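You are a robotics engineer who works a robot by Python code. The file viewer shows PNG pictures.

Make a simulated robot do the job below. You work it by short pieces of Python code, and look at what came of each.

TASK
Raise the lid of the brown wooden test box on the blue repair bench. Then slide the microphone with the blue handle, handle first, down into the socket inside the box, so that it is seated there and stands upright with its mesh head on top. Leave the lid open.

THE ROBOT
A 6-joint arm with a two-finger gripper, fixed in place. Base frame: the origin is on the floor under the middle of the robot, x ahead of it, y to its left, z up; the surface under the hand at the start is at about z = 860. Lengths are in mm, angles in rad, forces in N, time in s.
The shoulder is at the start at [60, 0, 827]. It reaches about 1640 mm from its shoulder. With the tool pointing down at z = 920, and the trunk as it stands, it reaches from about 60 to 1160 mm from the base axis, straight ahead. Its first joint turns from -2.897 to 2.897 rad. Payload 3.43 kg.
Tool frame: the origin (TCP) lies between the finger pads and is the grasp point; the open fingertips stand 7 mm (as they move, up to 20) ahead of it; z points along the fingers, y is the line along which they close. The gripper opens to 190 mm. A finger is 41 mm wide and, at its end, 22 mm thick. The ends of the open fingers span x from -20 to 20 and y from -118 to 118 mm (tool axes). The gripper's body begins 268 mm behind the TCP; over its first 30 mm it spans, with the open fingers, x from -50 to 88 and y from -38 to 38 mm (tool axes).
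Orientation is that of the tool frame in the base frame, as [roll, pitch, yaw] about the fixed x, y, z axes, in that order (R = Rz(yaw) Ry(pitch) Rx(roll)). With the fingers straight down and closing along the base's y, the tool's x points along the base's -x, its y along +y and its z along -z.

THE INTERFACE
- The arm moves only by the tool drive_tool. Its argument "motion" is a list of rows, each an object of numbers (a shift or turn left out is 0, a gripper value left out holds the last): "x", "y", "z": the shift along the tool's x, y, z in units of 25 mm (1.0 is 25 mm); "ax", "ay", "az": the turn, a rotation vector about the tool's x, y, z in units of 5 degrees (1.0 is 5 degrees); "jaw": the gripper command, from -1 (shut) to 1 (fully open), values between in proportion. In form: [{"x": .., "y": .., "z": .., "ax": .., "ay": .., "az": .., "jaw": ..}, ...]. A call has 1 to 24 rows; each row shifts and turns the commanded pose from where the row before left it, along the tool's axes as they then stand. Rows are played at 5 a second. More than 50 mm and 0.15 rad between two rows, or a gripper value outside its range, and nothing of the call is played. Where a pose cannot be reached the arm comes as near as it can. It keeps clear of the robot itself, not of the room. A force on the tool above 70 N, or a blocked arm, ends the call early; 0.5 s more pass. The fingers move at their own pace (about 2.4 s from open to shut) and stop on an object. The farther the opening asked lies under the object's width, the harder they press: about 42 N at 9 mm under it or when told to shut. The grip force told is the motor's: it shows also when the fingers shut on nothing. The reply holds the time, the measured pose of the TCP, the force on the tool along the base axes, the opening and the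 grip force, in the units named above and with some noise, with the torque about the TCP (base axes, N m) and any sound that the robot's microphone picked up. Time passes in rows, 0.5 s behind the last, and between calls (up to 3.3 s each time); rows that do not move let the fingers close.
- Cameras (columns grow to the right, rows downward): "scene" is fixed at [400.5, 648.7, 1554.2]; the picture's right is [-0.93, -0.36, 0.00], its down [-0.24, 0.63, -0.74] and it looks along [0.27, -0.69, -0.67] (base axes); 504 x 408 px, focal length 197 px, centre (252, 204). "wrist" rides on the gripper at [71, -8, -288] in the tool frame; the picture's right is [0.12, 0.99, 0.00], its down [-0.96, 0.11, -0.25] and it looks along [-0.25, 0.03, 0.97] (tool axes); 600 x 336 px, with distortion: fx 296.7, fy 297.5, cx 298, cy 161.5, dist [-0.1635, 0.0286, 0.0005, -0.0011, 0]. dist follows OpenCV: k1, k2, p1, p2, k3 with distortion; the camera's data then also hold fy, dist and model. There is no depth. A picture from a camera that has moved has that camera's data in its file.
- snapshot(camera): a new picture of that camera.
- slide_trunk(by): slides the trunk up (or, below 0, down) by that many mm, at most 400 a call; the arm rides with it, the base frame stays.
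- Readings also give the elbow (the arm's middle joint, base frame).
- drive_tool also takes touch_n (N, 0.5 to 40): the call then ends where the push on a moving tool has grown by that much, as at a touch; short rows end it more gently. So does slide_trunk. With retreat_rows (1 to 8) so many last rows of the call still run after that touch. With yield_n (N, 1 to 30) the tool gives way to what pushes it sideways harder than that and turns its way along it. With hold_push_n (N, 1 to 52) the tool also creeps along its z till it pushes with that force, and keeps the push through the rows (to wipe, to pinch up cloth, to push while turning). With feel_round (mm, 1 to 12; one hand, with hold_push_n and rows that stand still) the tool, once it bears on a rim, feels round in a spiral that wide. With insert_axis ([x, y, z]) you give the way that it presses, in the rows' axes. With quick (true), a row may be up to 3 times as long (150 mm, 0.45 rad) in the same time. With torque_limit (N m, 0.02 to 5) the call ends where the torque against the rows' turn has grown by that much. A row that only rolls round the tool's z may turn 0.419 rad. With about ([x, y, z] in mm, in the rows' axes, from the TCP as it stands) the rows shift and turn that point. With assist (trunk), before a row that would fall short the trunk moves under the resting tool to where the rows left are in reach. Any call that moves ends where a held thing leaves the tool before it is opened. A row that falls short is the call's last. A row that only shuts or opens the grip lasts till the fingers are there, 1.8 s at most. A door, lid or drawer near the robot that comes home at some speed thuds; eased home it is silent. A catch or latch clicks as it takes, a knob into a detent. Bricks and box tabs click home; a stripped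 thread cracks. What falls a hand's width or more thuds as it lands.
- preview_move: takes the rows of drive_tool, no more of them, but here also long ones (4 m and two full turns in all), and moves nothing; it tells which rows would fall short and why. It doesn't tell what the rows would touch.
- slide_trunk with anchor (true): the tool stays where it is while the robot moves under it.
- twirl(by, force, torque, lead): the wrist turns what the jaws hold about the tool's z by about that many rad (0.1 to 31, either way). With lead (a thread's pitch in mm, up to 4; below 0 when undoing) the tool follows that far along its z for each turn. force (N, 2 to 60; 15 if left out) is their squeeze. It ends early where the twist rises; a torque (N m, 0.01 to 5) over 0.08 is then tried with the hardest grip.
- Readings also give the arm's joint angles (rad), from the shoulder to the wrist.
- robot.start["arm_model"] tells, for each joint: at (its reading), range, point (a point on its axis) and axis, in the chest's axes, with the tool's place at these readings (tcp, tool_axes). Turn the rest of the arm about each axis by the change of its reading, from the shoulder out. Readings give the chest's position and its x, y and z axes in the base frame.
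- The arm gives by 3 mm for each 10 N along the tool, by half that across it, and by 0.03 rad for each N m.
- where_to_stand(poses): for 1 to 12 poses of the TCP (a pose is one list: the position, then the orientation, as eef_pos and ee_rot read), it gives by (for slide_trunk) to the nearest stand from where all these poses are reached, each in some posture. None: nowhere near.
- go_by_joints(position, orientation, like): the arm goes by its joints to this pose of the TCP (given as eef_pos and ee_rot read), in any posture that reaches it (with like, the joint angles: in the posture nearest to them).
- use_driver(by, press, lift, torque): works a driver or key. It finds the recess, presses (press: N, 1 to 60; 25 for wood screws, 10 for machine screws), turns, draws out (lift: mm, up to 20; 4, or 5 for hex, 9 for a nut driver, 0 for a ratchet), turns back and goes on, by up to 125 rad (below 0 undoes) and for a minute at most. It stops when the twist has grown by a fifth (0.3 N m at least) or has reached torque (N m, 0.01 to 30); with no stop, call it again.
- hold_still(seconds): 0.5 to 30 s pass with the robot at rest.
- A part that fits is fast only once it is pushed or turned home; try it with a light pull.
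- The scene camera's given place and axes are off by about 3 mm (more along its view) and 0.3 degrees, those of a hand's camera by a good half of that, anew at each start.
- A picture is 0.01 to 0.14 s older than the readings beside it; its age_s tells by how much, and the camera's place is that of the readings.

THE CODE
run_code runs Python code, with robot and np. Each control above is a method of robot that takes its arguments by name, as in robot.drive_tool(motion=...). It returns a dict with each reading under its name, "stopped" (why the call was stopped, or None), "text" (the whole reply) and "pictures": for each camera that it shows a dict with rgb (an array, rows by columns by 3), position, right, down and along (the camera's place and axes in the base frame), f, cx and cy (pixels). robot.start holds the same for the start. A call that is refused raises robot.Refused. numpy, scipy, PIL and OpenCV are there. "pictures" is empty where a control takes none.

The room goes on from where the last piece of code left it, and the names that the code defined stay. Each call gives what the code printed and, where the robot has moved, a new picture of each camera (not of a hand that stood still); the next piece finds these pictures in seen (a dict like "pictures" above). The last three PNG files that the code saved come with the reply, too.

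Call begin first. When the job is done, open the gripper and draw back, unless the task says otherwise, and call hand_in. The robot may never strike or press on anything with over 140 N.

Request:
begin()

```text
The code runs in /workdir/runs/start0.
time_s: 0.0
eef_pos: [492.1, 325.0, 1368.3]
ee_rot: [3.141, 0.001, -3.142]
ft_force: [0.3, 0.9, 0.1]
wrist_torque: [0.02, 0.02, -0.04]
finger_gap: 190.1
gripper_force: 0.1
joint angles: [-0.644, 0.063, 0.0, 1.086, 0.0, 1.993, 0.644]
elbow: [134.8, 55.2, 1529.2]
trunk travel left (down, up): [-202.0, 38.0]
chest position: [-0.6, -0.2, 826.0]
chest axes: [[1.0, -0.0002, 0.0], [0.0002, 1.0, -0.0002], [0.0, 0.0002, 1.0]]
at 0 s; pictures: scene, wrist
```

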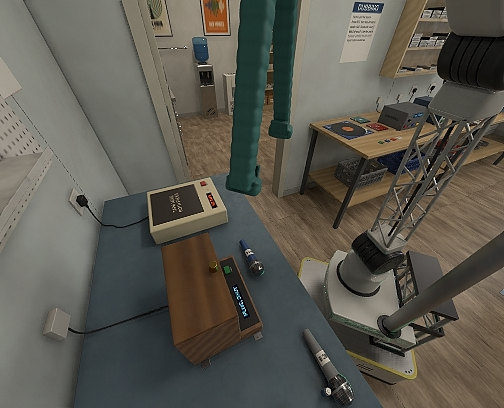

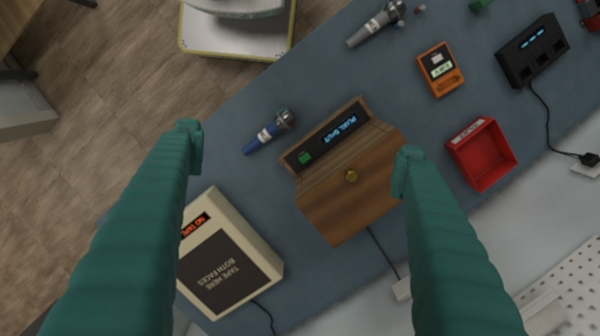

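```python
import pprint
from PIL import Image
s=robot.start
for k,v in s.items():
    if k!='pictures': print(k, v)
for c,p in s['pictures'].items():
    print(c,{k:v for k,v in p.items() if k!='rgb'})
def save(p,name,box=None,sc=3):
    im=Image.fromarray(p['rgb'])
    if box: im=im.crop(box)
    im=im.resize((int(im.width*sc),int(im.height*sc)),Image.LANCZOS); im.save(name)
save(s['pictures']['scene'],'a.png',(100,160,380,408),4)
save(s['pictures']['wrist'],'b.png',(160,0,540,336),3)
```

```text
stopped None
text time_s: 0.0
eef_pos: [492.1, 325.0, 1368.3]
ee_rot: [3.141, 0.001, -3.142]
ft_force: [0.3, 0.9, 0.1]
wrist_torque: [0.02, 0.02, -0.04]
finger_gap: 190.1
gripper_force: 0.1
joint angles: [-0.644, 0.063, 0.0, 1.086, 0.0, 1.993, 0.644]
elbow: [134.8, 55.2, 1529.2]
trunk travel left (down, up): [-202.0, 38.0]
chest position: [-0.6, -0.2, 826.0]
chest axes: [[1.0, -0.0002, 0.0], [0.0002, 1.0, -0.0002], [0.0, 0.0002, 1.0]]
time_s 0.0
eef_pos [492.1, 325.0, 1368.3]
ee_rot [3.141, 0.001, -3.142]
ft_force [0.3, 0.9, 0.1]
wrist_torque [0.02, 0.02, -0.04]
finger_gap 190.1
gripper_force 0.1
joint angles [-0.644, 0.063, 0.0, 1.086, 0.0, 1.993, 0.644]
elbow [134.8, 55.2, 1529.2]
trunk travel left (down, up) [-202.0, 38.0]
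chest position [-0.6, -0.2, 826.0]
chest axes [[1.0, -0.0002, 0.0], [0.0002, 1.0, -0.0002], [0.0, 0.0002, 1.0]]
arm_model {'at': [-0.64438, 0.06336, 0.0, 1.0849, 0.0, 1.99282, 0.64472], 'range': [[-2.86234, 2.86234], [-1.46608, 2.05949], [0.0, 0.0], [0.03491, 2.56563], [-2.86234, 2.86234], [-2.00713, 2.00713], [-3.00197, 3.00197]], 'point': [[60.0, -0.1, -214.3], [60.0, -0.1, 0.1], [70.7, 7.9, 212.0], [133.7, 55.2, 703.3], [237.7, 133.3, 814.0], [491.7, 324.1, 956.9], [491.8, 324.2, 886.9]], 'axis': [[0.0, 0.0002, -1.0], [-0.6006, 0.7995, 0.0001], [0.0, 0.0, 0.0], [-0.6006, 0.7995, 0.0001], [0.7291, 0.5477, 0.4103], [-0.6007, 0.7995, 0.0002], [0.0004, 0.0005, -1.0]], 'slides': [False, False, False, False, False, False, False], 'tcp': [491.9, 324.3, 541.9], 'tool_axes': [[-1.0, 0.0004, -0.0004], [0.0004, 1.0, 0.0005], [0.0004, 0.0005, -1.0]]}
scene {'position': array([ 400.5,  648.7, 1554.2]), 'right': array([-0.9324, -0.3615,  0.    ]), 'down': array([-0.2428,  0.6264, -0.7407]), 'along': array([ 0.2678, -0.6906, -0.6718]), 'f': 197.0, 'cx': 252.0, 'cy': 204.0, 'age_s': 0.082}
wrist {'position': array([ 420.5,  318.1, 1655. ]), 'right': array([-0.1181,  0.993 ,  0.001 ]), 'down': array([0.9621, 0.1141, 0.2479]), 'along': array([ 0.246 ,  0.0303, -0.9688]), 'f': 296.7, 'cx': 298.0, 'cy': 161.5, 'fy': 297.5, 'dist': array([-0.1635,  0.0286,  0.0005, -0.0011,  0.    ]), 'model': 'radial', 'age_s': 0.048}
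at 0 s; pictures: a.png, b.png
```

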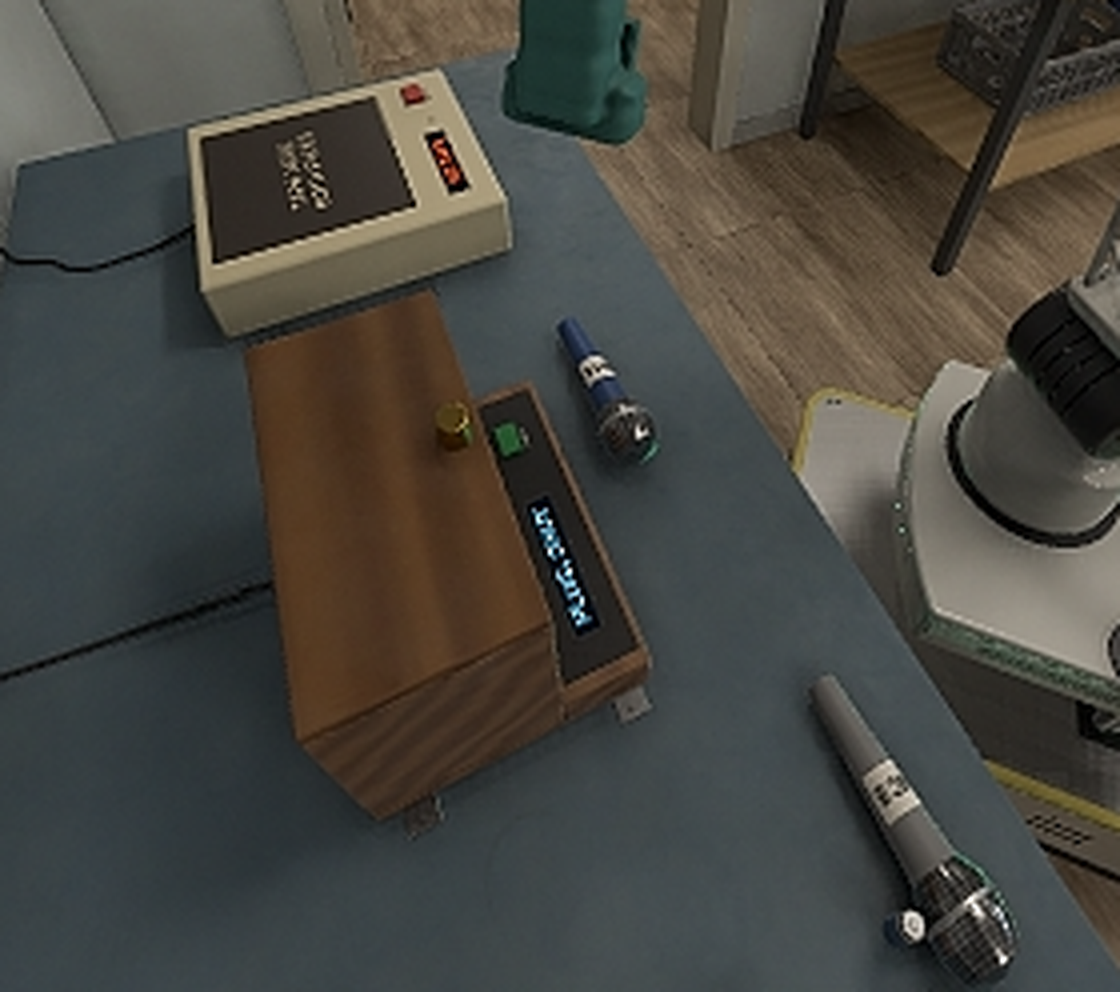

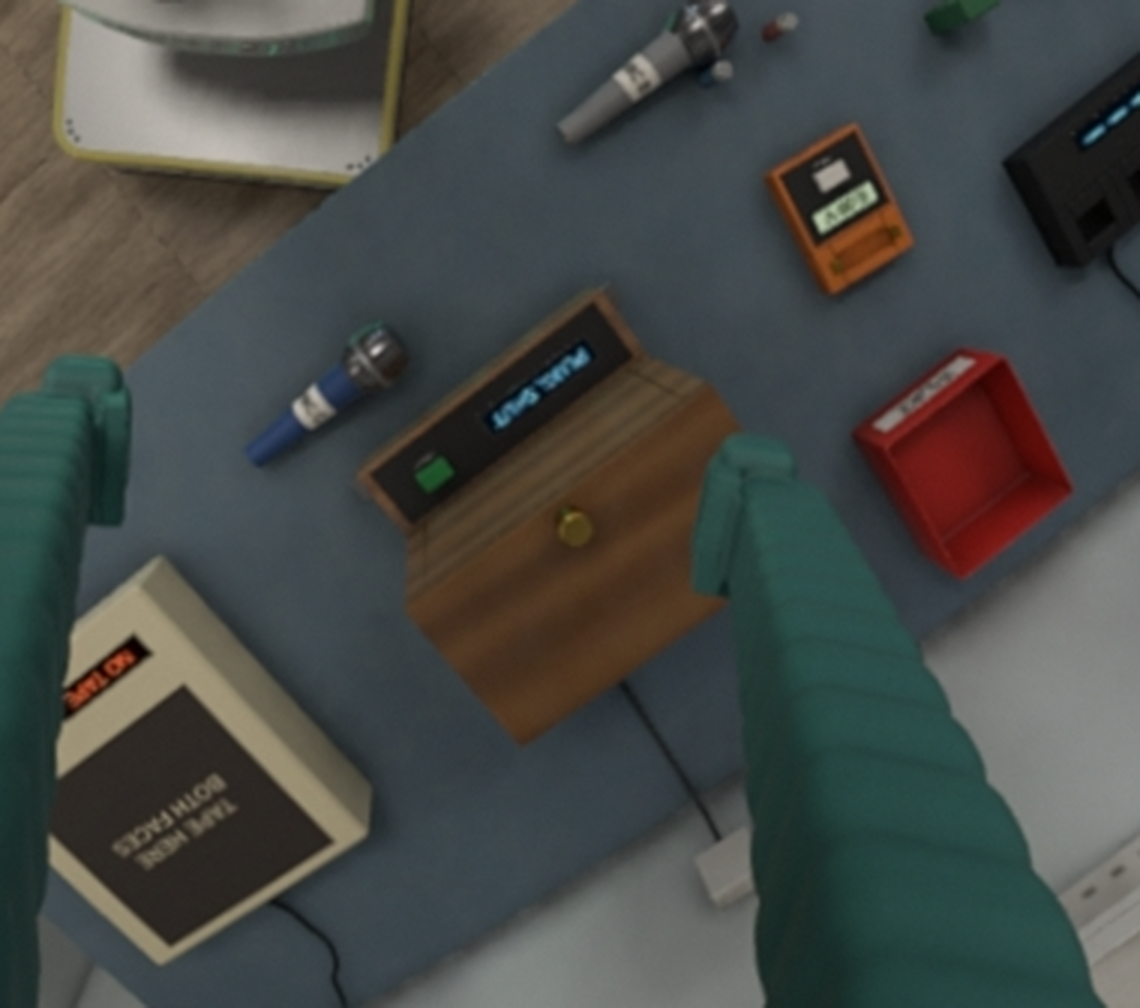

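```python
import cv2
from scipy.spatial.transform import Rotation as Rot
np.set_printoptions(precision=1,suppress=True,linewidth=160)
def Kd(p):
    K=np.array([[p['f'],0,p['cx']],[0,p.get('fy',p['f']),p['cy']],[0,0,1.]])
    d=np.array(p.get('dist',np.zeros(5)),float)
    return K,d
def Rc(p): return np.array([p['right'],p['down'],p['along']],float).T
def ray(p,u,v):
    K,d=Kd(p)
    xy=cv2.undistortPointsIter(np.array([[[u,v]]],float),K,d,None,None,(3,100,1e-9))[0,0]
    r=Rc(p)@np.array([xy[0],xy[1],1]); return np.array(p['position'],float), r/np.linalg.norm(r)
def onz(p,u,v,z):
    o,r=ray(p,u,v); return o+r*(z-o[2])/r[2]
def proj(p,X):
    K,d=Kd(p); X=np.atleast_2d(np.array(X,float))
    Xc=(X-p['position'])@Rc(p)
    uv,_=cv2.projectPoints(Xc,np.zeros(3),np.zeros(3),K,d); return uv[:,0,:]
def tri(*obs):
    A=np.zeros((3,3));b=np.zeros(3);rs=[]
    for p,u,v in obs:
        o,r=ray(p,u,v);M=np.eye(3)-np.outer(r,r);A+=M;b+=M@o;rs.append((o,M))
    X=np.linalg.solve(A,b); return X,[round(float(np.linalg.norm(M@(X-o))),1) for o,M in rs]
S0=s['pictures']['scene'];W0=s['pictures']['wrist']
def sa(x,y): return (S0,100+x/4-.5,160+y/4-.5)
def wb(x,y): return (W0,160+x/3-.5,y/3-.5)
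pts={'knob':((452,417),(576,529)),'lid front right':((433,291),(407,605)),'lid back right':((246,350),(523,744)),'lid front left':((550,626),(713,385)),
'panel front right':((529,382),(358,474)),'panel front left':((648,655),(602,290)),'green':((510,438),(434,474)),'mic tail':((566,323),(252,459)),'mic head':((628,432),(376,358)),'grey tail':((822,684),(565,133))}
for k,(a,b) in pts.items(): print(k,tri(sa(*a),wb(*b)))
for uv in [(110,370),(350,185),(580,0)]: print('edge',onz(*wb(*uv),860))
for uv in [(340,1005),(700,800),(930,630),(1140,470)]: print('wall',onz(*wb(*uv),860))
```

```text
knob (array([ 578.8,  440.7, 1119.2]), [6.3, 6.3])
lid front right (array([ 653.9,  341.5, 1093.8]), [7.6, 7.6])
lid back right (array([ 747.9,  436.1, 1096.3]), [6.0, 6.0])
lid front left (array([ 479.1,  519.3, 1095.3]), [5.7, 5.7])
panel front right (array([608.8, 293.2, 930.1]), [8.7, 8.7])
panel front left (array([433.2, 469.1, 945.7]), [8.6, 8.6])
green (array([597.1, 355.7, 942.4]), [7.5, 7.5])
mic tail (array([614.3, 198.2, 898.9]), [9.0, 9.0])
mic head (array([511.8, 296.7, 910.3]), [7.7, 7.7])
grey tail (array([312.1, 428.5, 902.3]), [9.4, 9.4])
edge [547.   53.8 860. ]
edge [363.  255.2 860. ]
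edge [182.  432.2 860. ]
wall [1249.4  329.5  860. ]
wall [926.5 682.6 860. ]
wall [711.4 887.9 860. ]
wall [ 515.5 1093.6  860. ]
at 0 s; pictures: none, as the robot has not moved
```

```python
cur=dict(robot.start)
def RR(r): return Rot.from_euler('xyz',r).as_matrix()
def pose(): return np.array(cur['eef_pos'],float),RR(cur['ee_rot'])
U=np.array([1,1,0])/2**.5; V=np.array([-1,1,0])/2**.5; Z=np.array([0,0,1.])
B=np.array([U,V,Z]).T
def uvz(X): return np.array(X)@B
def W(u,v,z): return B@np.array([u,v,z],float)
def Rdown(yaw=45,tilt=0):
    # yaw: heading of -x tool; tilt: fingers swung from straight down toward heading
    R0=np.array([[-1,0,0],[0,1,0],[0,0,-1.]]).T
    return Rot.from_euler('z',yaw,degrees=True).as_matrix()@Rot.from_euler('y',-tilt,degrees=True).as_matrix()@R0
def rows_path(path,p0=None,R0=None,jaw=None):
    if p0 is None: p0,R0=pose()
    rows=[]
    for p,R in path:
        d=R0.T@(p-p0)/25; a=np.degrees(Rot.from_matrix(R0.T@R).as_rotvec())/5
        r=dict(x=float(d[0]),y=float(d[1]),z=float(d[2]),ax=float(a[0]),ay=float(a[1]),az=float(a[2]))
        if jaw is not None: r['jaw']=float(jaw)
        rows.append(r);p0,R0=p,R
    return rows
def interp(p0,R0,p,R,step=30,astep=0.09):
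    rv=Rot.from_matrix(R0.T@R).as_rotvec()
    n=max(1,int(np.ceil(max(np.linalg.norm(p-p0)/step,np.linalg.norm(rv)/astep))))
    return [(p0+(p-p0)*i/n,R0@Rot.from_rotvec(rv*i/n).as_matrix()) for i in range(1,n+1)]
def upd(r,quiet=False):
    global cur
    cur=r
    if not quiet:
        p,R=pose()
        print('t',r['time_s'],'uvz',uvz(p),'F(uvz)',uvz(r['ft_force']),'T',[round(float(x),2) for x in uvz(r['wrist_torque'])],'gap',r['finger_gap'],r['gripper_force'],'stop',r['stopped'])
        for l in r['text'].split('\n'):
            if not l.startswith(('time_s','eef_pos','ee_rot','ft_force','wrist_torque','finger_gap','gripper_force','chest','elbow','trunk travel')): print('   ',l)
    return r
def goto(p,R=None,jaw=None,step=30,astep=0.09,quiet=False,**kw):
    p0,R0=pose()
    if R is None: R=R0
    rows=rows_path(interp(p0,R0,np.array(p,float),R,step,astep),p0,R0,jaw)
    for i in range(0,len(rows),24):
        r=upd(robot.drive_tool(motion=rows[i:i+24],**kw),quiet)
        if r['stopped']: break
    return r
def prev(p,R):
    p0,R0=pose()
    path=interp(p0,R0,np.array(p,float),R,30,0.09)
    if len(path)>24:
        idx=np.linspace(0,len(path)-1,24).astype(int); path=[path[i] for i in idx]
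    print(robot.preview_move(motion=rows_path(path,p0,R0))['text'])
def snap(c='wrist'):
    r=robot.snapshot(camera=c); return r['pictures'][c]
for k,(a,b) in pts.items(): print(k,uvz(tri(sa(*a),wb(*b))[0]))
prev(W(720,-100,1280),Rdown(45))
r=goto(W(720,-100,1280),Rdown(45))
print(r.keys())
W1=snap(); save(W1,'a.png',None,2)
```

```text
knob [ 720.9  -97.6 1119.2]
lid front right [ 703.8 -220.9 1093.8]
lid back right [ 837.2 -220.4 1096.3]
lid front left [ 705.9   28.4 1095.3]
panel front right [ 637.8 -223.2  930.1]
panel front left [638.   25.4 945.7]
green [ 673.8 -170.7  942.4]
mic tail [ 574.6 -294.2  898.9]
mic head [ 571.6 -152.1  910.3]
grey tail [523.6  82.3 902.3]
every row is in reach
t 2.3 uvz [ 718.1 -100.8 1279.4] F(uvz) [ 0.1 -0.8 -0.4] T [0.01, -0.02, 0.0] gap 190.1 0.0 stop None
    joint angles: [-0.698, 0.223, 0.0, 1.066, 0.0, 1.861, -0.089]
    joints allow a turn about the tool's z of: [2.967, -2.793]
dict_keys(['stopped', 'text', 'time_s', 'eef_pos', 'ee_rot', 'ft_force', 'wrist_torque', 'finger_gap', 'gripper_force', 'joint angles', 'elbow', "joints allow a turn about the tool's z of", 'trunk travel left (down, up)', 'chest position', 'chest axes', 'pictures'])
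at 2 s; pictures: scene, wrist, a.png
```

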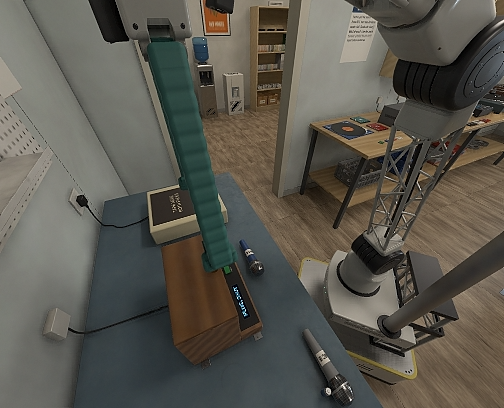

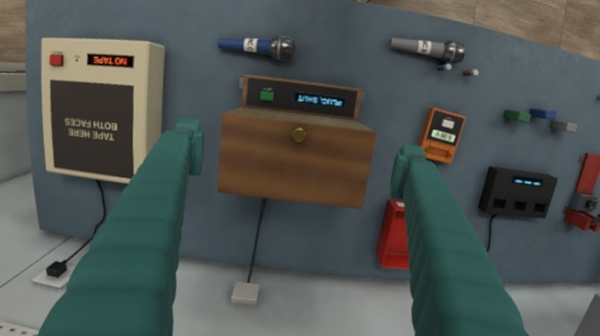

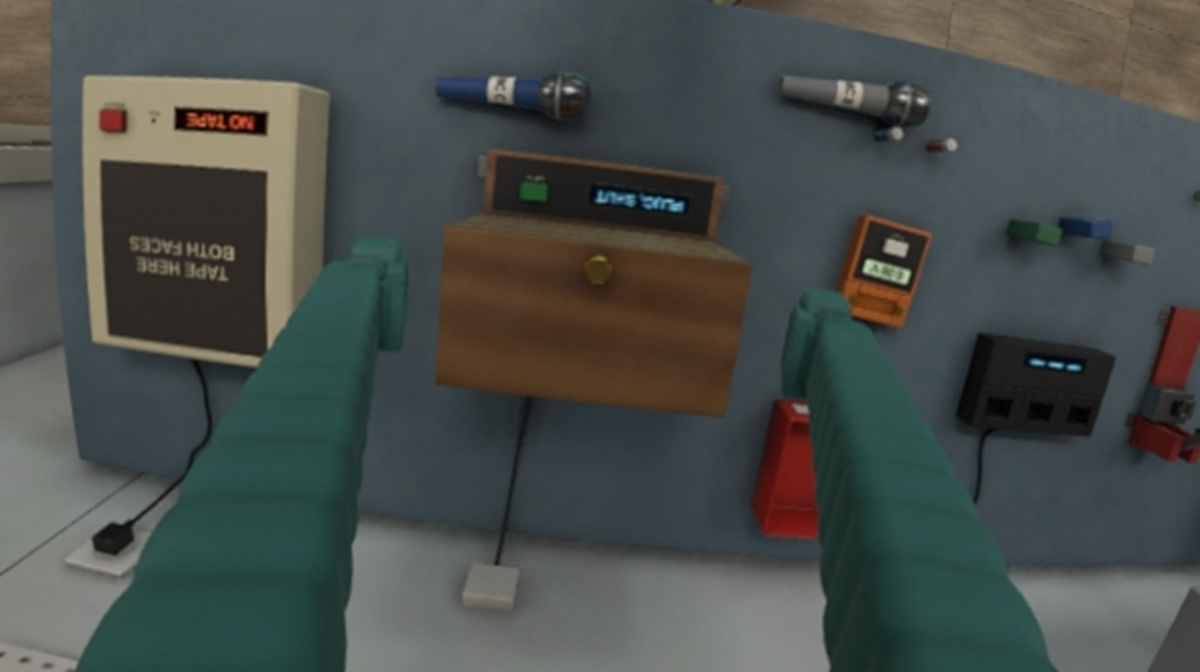

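```python
prev(W(650,-100,1200),Rdown(45,40))
print(robot.where_to_stand(poses=[list(W(720,-100,1110))+list(Rot.from_matrix(Rdown(45,t)).as_euler('xyz')) for t in (0,30,60,80,90)])['text'])
r=goto(W(650,-100,1200),Rdown(45,40))
W2=snap(); save(W2,'a.png',(150,0,450,336),3)
```

```text
every row is in reach
by: -200.0
t 4.5 uvz [ 649.5  -99.9 1200.9] F(uvz) [ 0.1 -0.2  0.4] T [0.03, -0.07, -0.01] gap 190.1 0.2 stop None
    joint angles: [-0.62, -0.312, 0.0, 1.972, 0.152, 0.789, -0.234]
    joints allow a turn about the tool's z of: [3.142, -2.793]
at 4 s; pictures: scene, wrist, a.png
```

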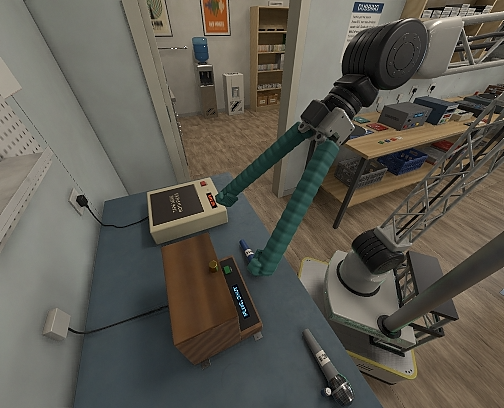

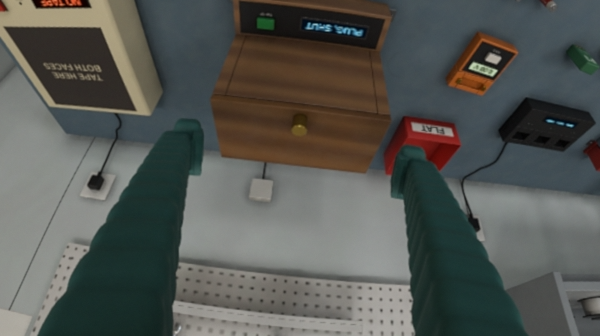

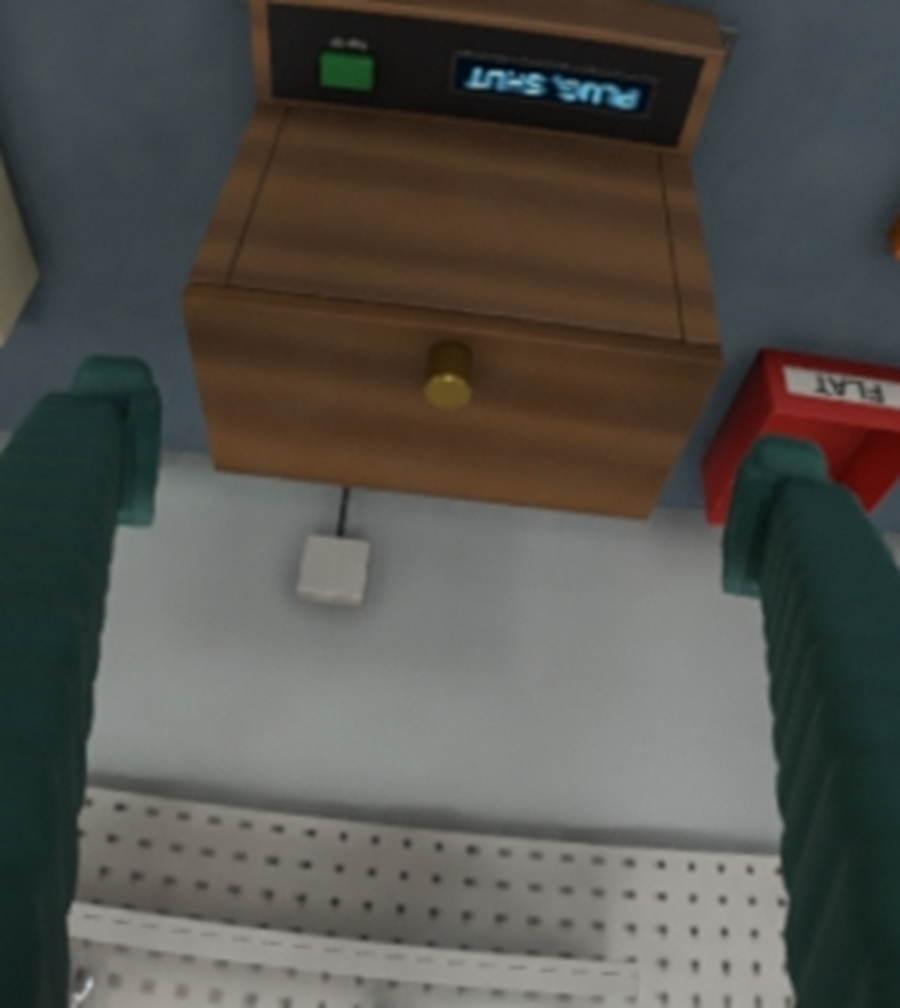

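```python
def w1(x,y): return (W1,x/2-.5,y/2-.5)
def w2(x,y): return (W2,150+x/3-.5,y/3-.5)
def T(name,*o):
    X,e=tri(*o); print(name,uvz(X),e); return X
T('fr',wb(407,605),w1(447,226),w2(184,300))
T('fl',wb(713,385),w1(750,264),w2(722,364))
T('br',wb(523,744),w1(437,383),w2(216,469))
T('bl',w1(725,416),w2(648,519))
T('knob',wb(576,529),w1(598,269),w2(448,390))
T('green',wb(434,474),w1(534,191),w2(347,72))
T('tail',wb(252,459),w1(437,88))
T('head',wb(376,358),w1(565,97))
print(W1['position'],W2['position'],W2['age_s'])
save(W2,'a.png',(200,80,400,180),6)
save(W1,'b.png',(200,20,400,220),5)
```

```text
fr [ 703.1 -225.2 1076.2] [4.1, 2.8, 1.2]
fl [ 706.7   31.8 1072.3] [4.4, 3.9, 0.7]
br [ 843.7 -227.  1072.3] [3.6, 2.3, 1.4]
bl [ 843.1   31.4 1072.8] [0.7, 0.7]
knob [ 722.5  -97.9 1096.7] [2.9, 2.1, 0.8]
green [ 673.2 -173.3  912. ] [2.9, 2.1, 0.9]
tail [ 569.2 -301.5  863.8] [2.7, 2.7]
head [ 566.7 -152.7  881.1] [2.4, 2.4]
[ 537.9  382.6 1566.4] [ 365.1  214.  1373.4] 0.024
at 4 s; pictures: a.png, b.png
```

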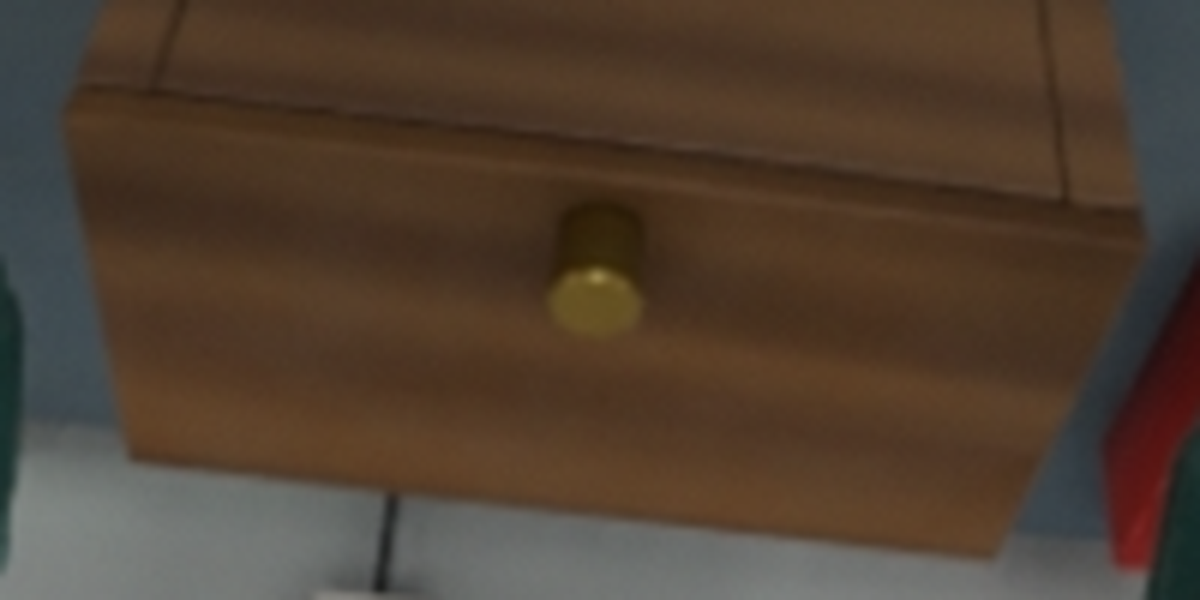

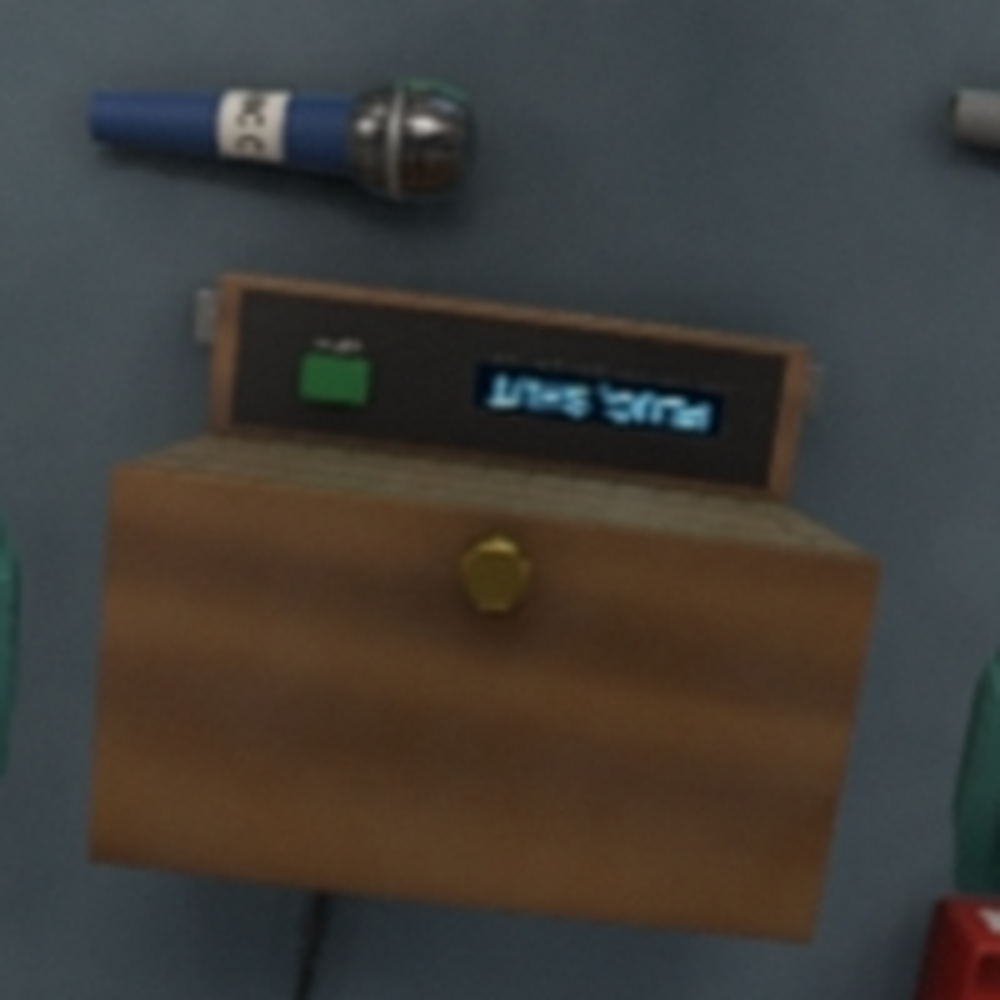

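```python
views={'W0':W0,'W1':W1,'W2':W2}
r=upd(robot.slide_trunk(by=-195,anchor=True))
def jawv(g): return g/190*2-1
def grip(g,n=1,quiet=False):
    return upd(robot.drive_tool(motion=[{'jaw':float(np.clip(jawv(g),-1,1))}]+[{}]*n),quiet)
grip(40,4)
W3=snap(); views['W3']=W3; save(W3,'a.png',(150,0,450,336),3)
S=snap('scene'); save(S,'b.png',(160,140,320,300),6)
```

```text
t 7.8 uvz [ 650.   -99.8 1201.2] F(uvz) [ 0.4  0.7 -0.9] T [-0.0, 0.01, -0.01] gap 190.1 0.1 stop None
    joint angles: [-0.62, -0.26, 0.0, 1.55, 0.117, 1.155, -0.173]
t 11.1 uvz [ 650.6  -97.9 1201.8] F(uvz) [0.3 0.7 0.6] T [-0.01, -0.04, -0.01] gap 40.0 0.1 stop None
    mean force: [-0.13, 0.02, 0.02]
    joint angles: [-0.621, -0.26, 0.0, 1.552, 0.115, 1.155, -0.171]
    joints allow a turn about the tool's z of: [3.142, -2.793]
at 11 s; pictures: scene, wrist, a.png, b.png
```

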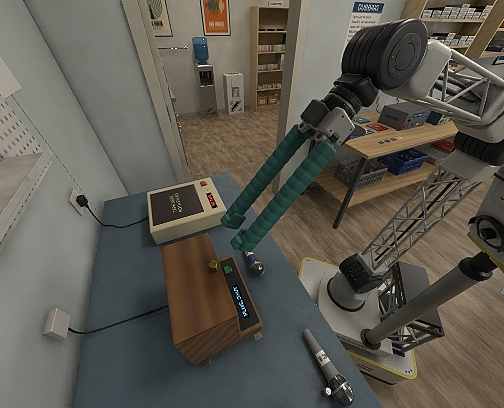

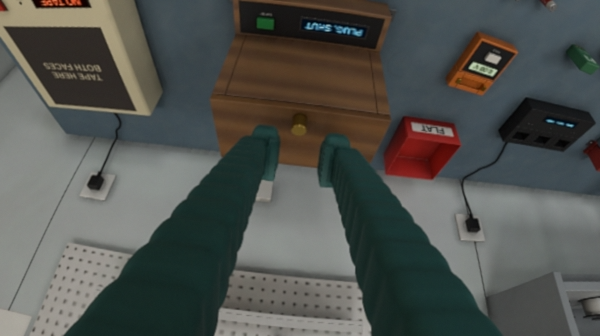

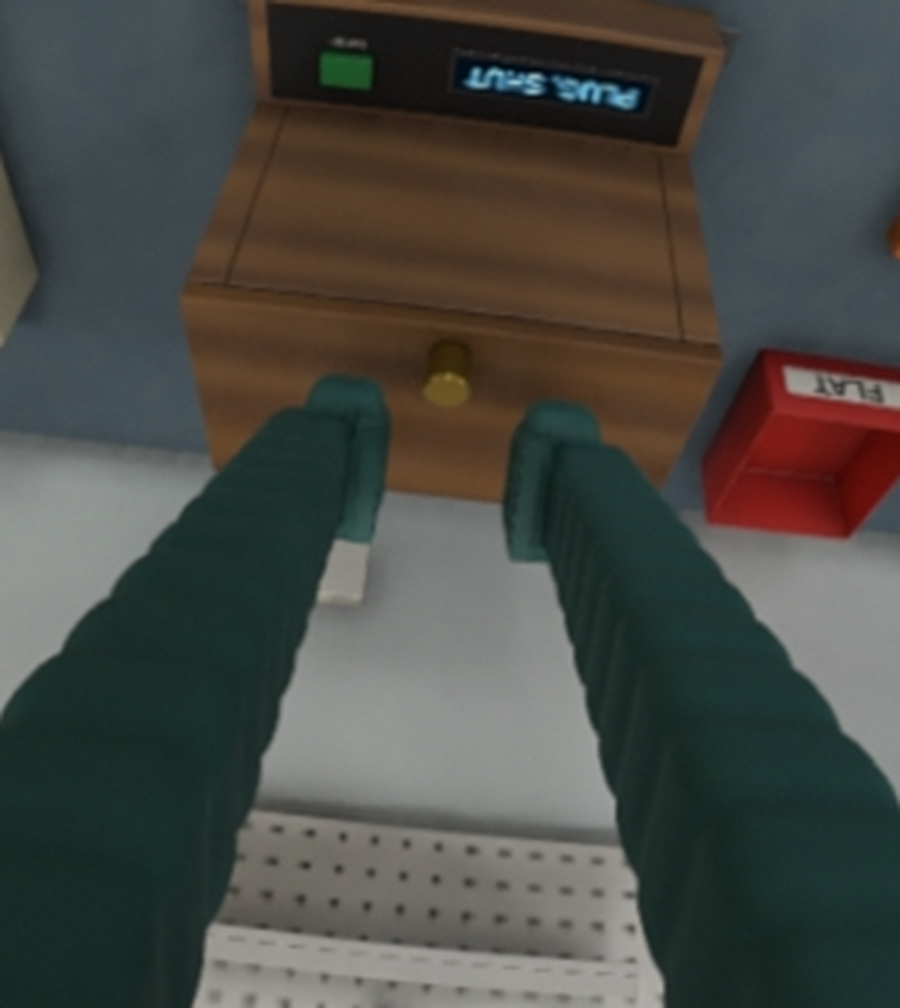

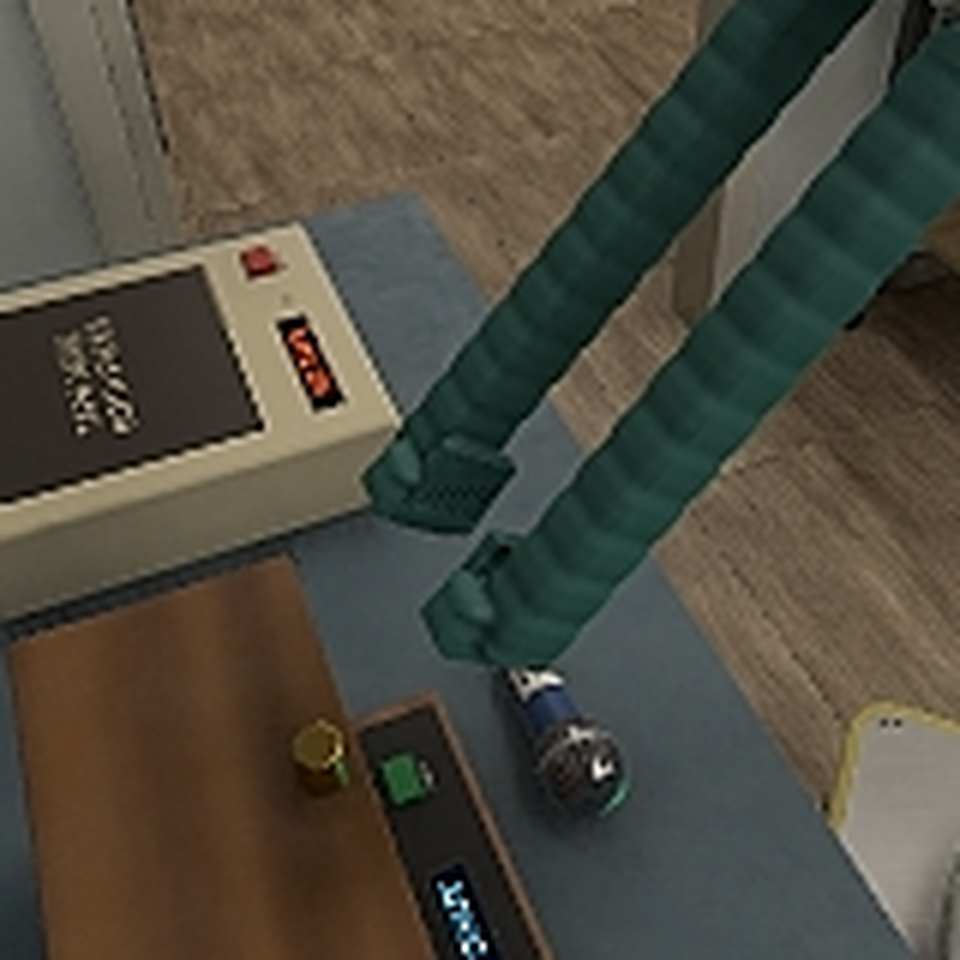

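```python
def view(name,box=None,sc=2,fn='a.png'):
    r=robot.snapshot(camera='wrist'); p=r['pictures']['wrist']
    p=dict(p); p['pose']=pose(); p['q']=cur['joint angles']; p['gap']=cur['finger_gap']
    views[name]=p
    if fn: save(p,fn,box,sc)
    return p
prev(W(650,-100,1130),Rdown(45,80))
r=goto(W(650,-100,1130),Rdown(45,80),jaw=1)
upd(robot.hold_still(seconds=1))
W4=view('W4')
print(robot.snapshot(camera='wrist').keys())
```

```text
every row is in reach
t 13.4 uvz [ 650.4 -103.2 1128.9] F(uvz) [-0.1 -0.4 -0.8] T [-0.01, -0.03, 0.03] gap 190.1 0.0 stop None
    joint angles: [-0.487, -0.504, 0.0, 2.314, 1.749, 0.302, -1.813]
    joints allow a turn about the tool's z of: [4.887, -1.222]
t 14.4 uvz [ 650.5 -103.  1129.2] F(uvz) [ 0.3 -0.4  0.3] T [-0.02, -0.01, 0.0] gap 190.1 0.1 stop None
    mean force: [-0.03, 0.08, 0.04]
    joint angles: [-0.489, -0.504, 0.0, 2.313, 1.738, 0.298, -1.803]
dict_keys(['stopped', 'text', 'taken', 'pictures'])
at 14 s; pictures: scene, wrist, a.png
```

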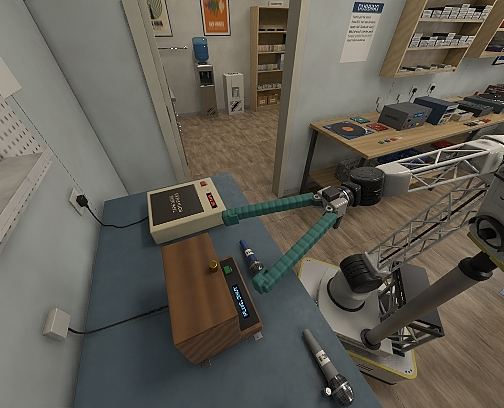

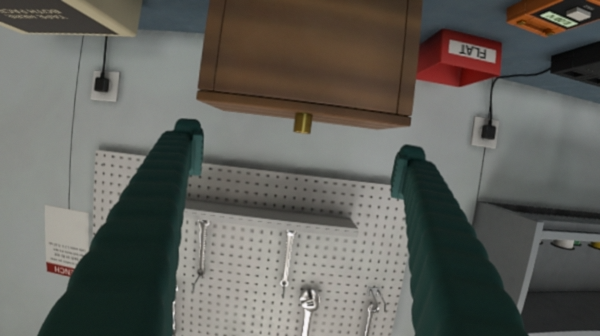

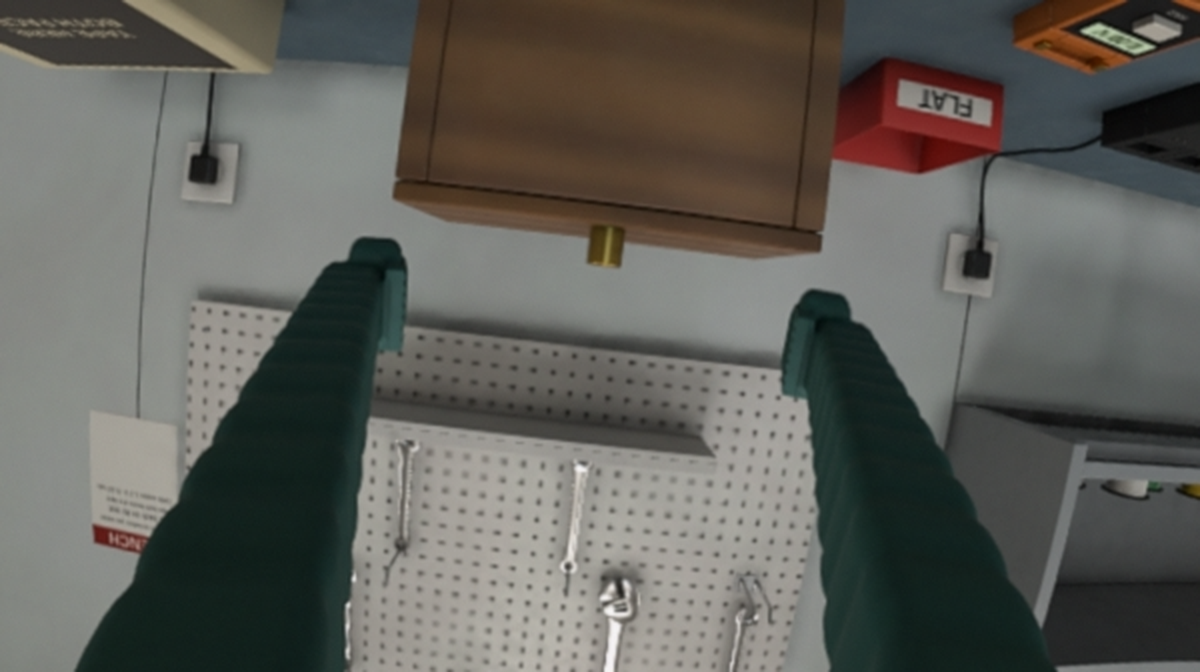

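```python
def w4(x,y): return (W4,x/2-.5,y/2-.5)
save(W4,'a.png',(180,70,430,170),5)
T('ledge',w4(716,457),w2(640,965))
T('knob',w1(598,269),w2(448,390),w4(604,264))
T('fr',w1(447,226),w2(184,300),w4(393,198))
T('fl',w1(750,264),w2(722,364),w4(821,251))
T('seam r',w2(229,288),w4(428,181))
T('seam l',w2(683,340),w4(795,228))
T('socket wall',w4(210,173),(W3,96.5,186))
def FK(q,chest):
    m=robot.start['arm_model']; p=np.array(m['tcp'],float); R=np.array(m['tool_axes'],float).T
    pts=[np.array(x,float) for x in m['point']]
    for i in range(6,-1,-1):
        a=np.array(m['axis'][i],float)
        if np.linalg.norm(a)<.5: continue
        Q=Rot.from_rotvec(a/np.linalg.norm(a)*(q[i]-m['at'][i])).as_matrix(); o=np.array(m['point'][i],float)
        p=Q@(p-o)+o; R=Q@R
        for j in range(i+1,7): pts[j]=Q@(pts[j]-o)+o
    return p+chest,R,[x+chest for x in pts]
p,R,_=FK(cur['joint angles'],np.array(cur['chest position']))
print(uvz(p),uvz(pose()[0]),np.degrees(Rot.from_matrix(R.T@pose()[1]).as_rotvec()),cur['chest position'])
print(np.degrees(Rot.from_matrix(Rdown(45,80).T@pose()[1]).as_rotvec()))
for i in range(5):
    upd(robot.hold_still(seconds=.5),True); print(uvz(cur['eef_pos']),cur['ee_rot'],cur['chest position'])
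```

```text
ledge [1037.3   73.3 1298.4] [1.9, 1.9]
knob [ 721.4  -99.3 1097.7] [0.5, 0.6, 0.1]
fr [ 704.4 -228.1 1074.3] [0.6, 1.2, 0.7]
fl [ 704.6   29.3 1073.9] [1.5, 1.0, 0.7]
seam r [ 706.9 -209.1 1061.5] [0.4, 0.4]
seam l [ 704.1   11.7 1062.4] [0.1, 0.1]
socket wall [1149.5 -655.1 1016.9] [1.1, 1.1]
[ 650.4 -102.3 1128.8] [ 650.5 -103.  1129.2] [ 0.1 -0.1 -0. ] [-0.5, 0.2, 634.5]
[-0.1  0.2 -0.2]
[ 650.5 -103.  1129.2] [-3.127, 1.393, -2.34] [-0.5, 0.2, 634.5]
[ 650.5 -103.  1129.2] [-3.127, 1.393, -2.34] [-0.5, 0.2, 634.5]
[ 650.5 -103.  1129.2] [-3.127, 1.393, -2.34] [-0.5, 0.2, 634.5]
[ 650.5 -103.  1129.2] [-3.127, 1.393, -2.34] [-0.5, 0.2, 634.5]
[ 650.5 -103.  1129.2] [-3.127, 1.393, -2.34] [-0.5, 0.2, 634.5]
at 17 s; pictures: scene, wrist, a.png
```

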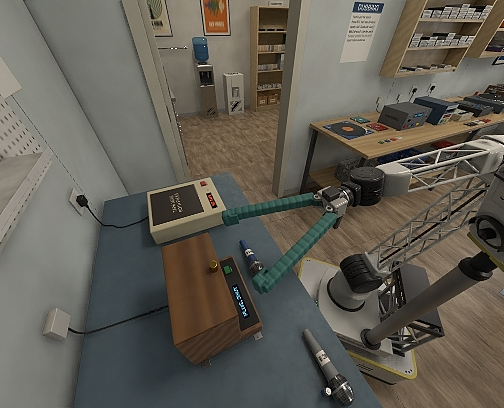

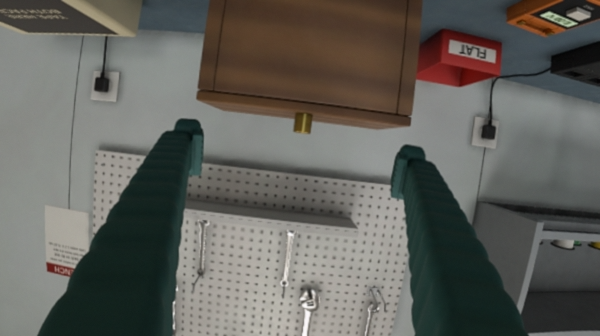

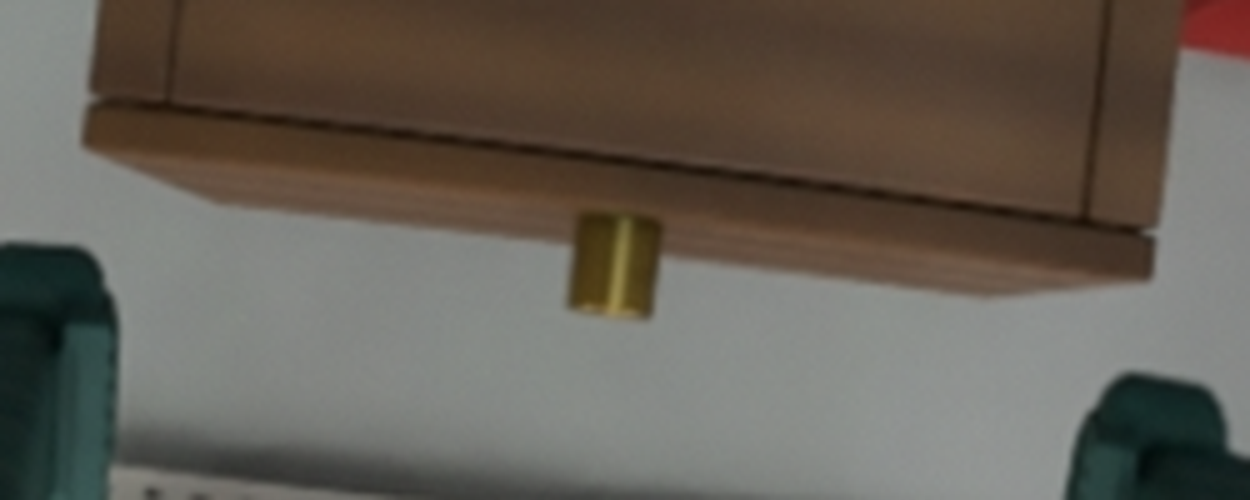

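```python
def err(p,R):
    p0,R0=pose(); print('err uvz',uvz(p0-p),'rot',np.degrees(Rot.from_matrix(R.T@R0).as_rotvec()))
def settle(p,R,n=1,**kw):
    for i in range(n):
        p0,R0=pose()
        r=upd(robot.drive_tool(motion=rows_path([(p,R)],p0,R0)+[{},{}],**kw),True)
    err(p,R); return r
Rg=Rdown(45,88)
prev(W(721,-99,1099),Rg)
goto(W(680,-99,1115),Rg,jaw=jawv(60),step=10,astep=0.03)
settle(W(680,-99,1115),Rg)
goto(W(721,-99,1101),Rg,step=10,touch_n=5)
settle(W(721,-99,1101),Rg)
W5=view('W5',(200,70,400,220),5)
S=snap('scene'); save(S,'b.png',(160,200,300,340),6)
```

```text
every row is in reach
t 18.4 uvz [ 678.8  -96.2 1114.8] F(uvz) [ 0.9 -0.4  0.2] T [0.01, 0.04, 0.04] gap 99.5 0.1 stop None
    joint angles: [-0.55, -0.442, 0.0, 2.435, 2.587, 0.452, -2.639]
    joints allow a turn about the tool's z of: [5.585, -0.349]
err uvz [-1.  -0.8 -0.7] rot [-0.1  0.1  0.2]
t 21.9 uvz [ 723.6 -100.1 1103.8] F(uvz) [0.4 0.6 1.5] T [0.04, -0.04, 0.05] gap 59.9 0.1 stop stopped in row 5: the force on the tool changed by as much as was asked; the commanded pose now lies on the row's line, as far along as the tool got
    joint angles: [-0.565, -0.358, 0.0, 2.416, 2.663, 0.503, -2.728]
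    joints allow a turn about the tool's z of: [5.76, -0.175]
    stopped in row 5: the force on the tool changed by as much as was asked; the commanded pose now lies on the row's line, as far along as the tool got
err uvz [1.5 0.  1.5] rot [ 0.1 -0.4  0.1]
at 23 s; pictures: scene, wrist, a.png, b.png
```

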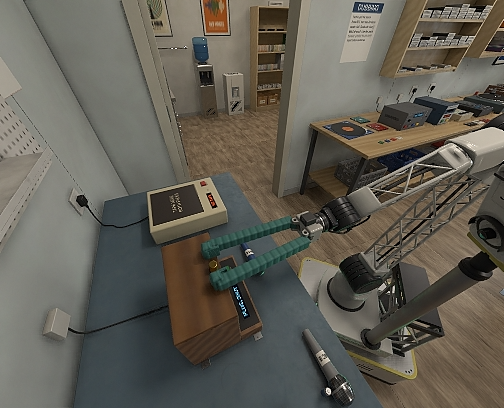

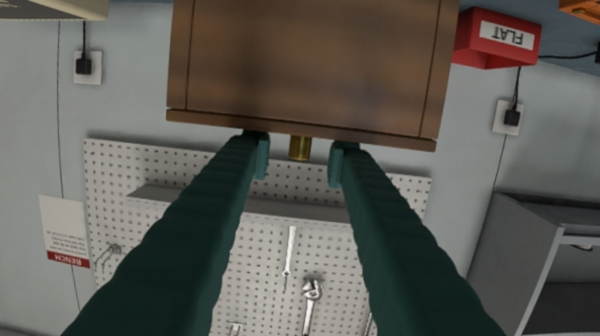

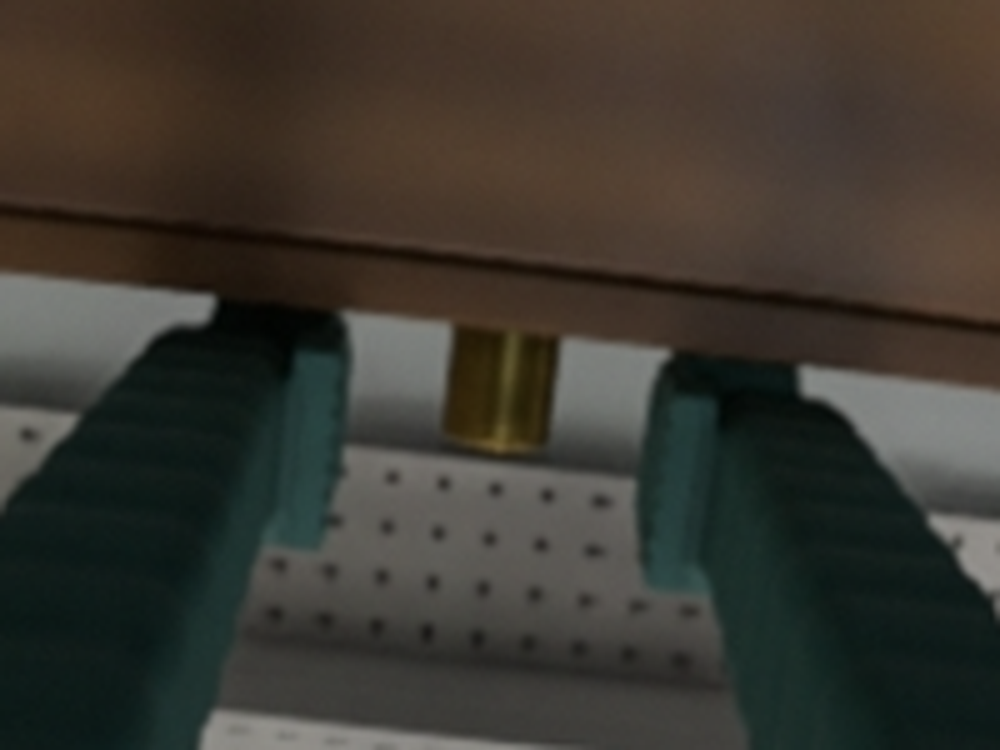

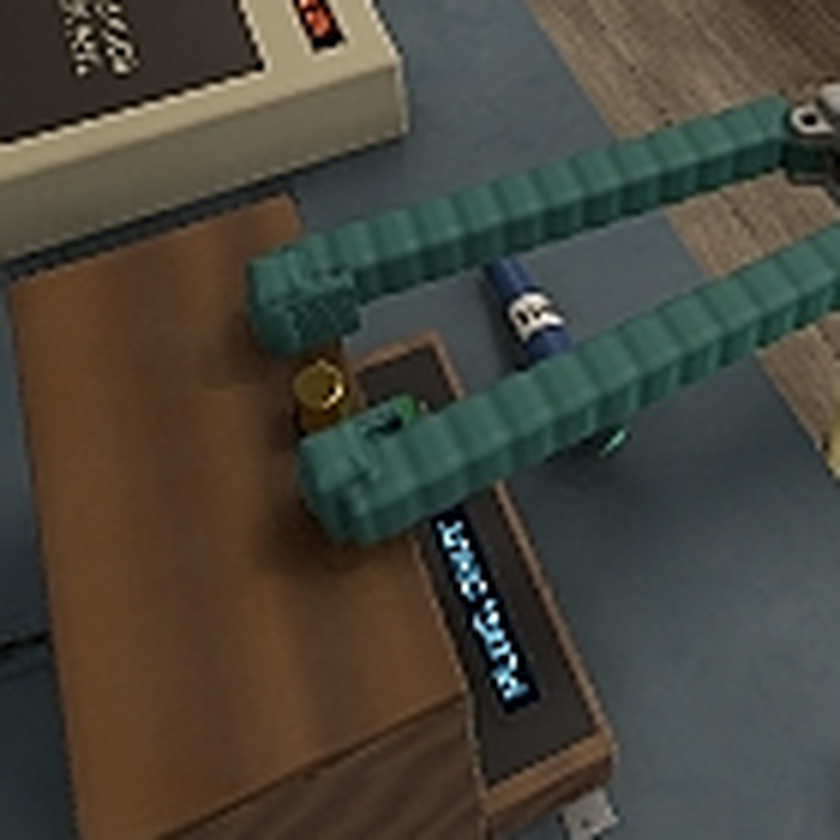

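```python
upd(robot.hold_still(seconds=1))
def shift(d,n=1,**kw):
    p,R=pose()
    rows=rows_path([(p+W(*d)*(i+1)/n,R) for i in range(n)],p,R)
    return upd(robot.drive_tool(motion=rows,**kw))
for i in range(4):
    shift((0,0,-2))
    upd(robot.hold_still(seconds=.6),True); f=uvz(cur['mean force']); print('mean',uvz(cur['eef_pos']),f)
    if f[2]>2: break
```

```text
t 23.6 uvz [ 722.5  -99.  1102.5] F(uvz) [ 3.7 -1.3  9.9] T [-0.2, -0.17, -0.04] gap 59.9 1.2 stop None
    mean force: [4.01, 1.41, 9.57]
    joint angles: [-0.576, -0.358, 0.0, 2.421, 2.705, 0.504, -2.758]
t 24.0 uvz [ 722.5  -98.9 1102.5] F(uvz) [ 6.4 -4.5 14.1] T [-0.21, -0.35, 0.0] gap 59.9 0.7 stop None
    joint angles: [-0.578, -0.358, 0.0, 2.424, 2.712, 0.51, -2.766]
    joints allow a turn about the tool's z of: [5.76, -0.175]
mean [ 722.4  -98.9 1102.4] [ 5.5 -4.3 14.2]
at 25 s; pictures: scene, wrist
```

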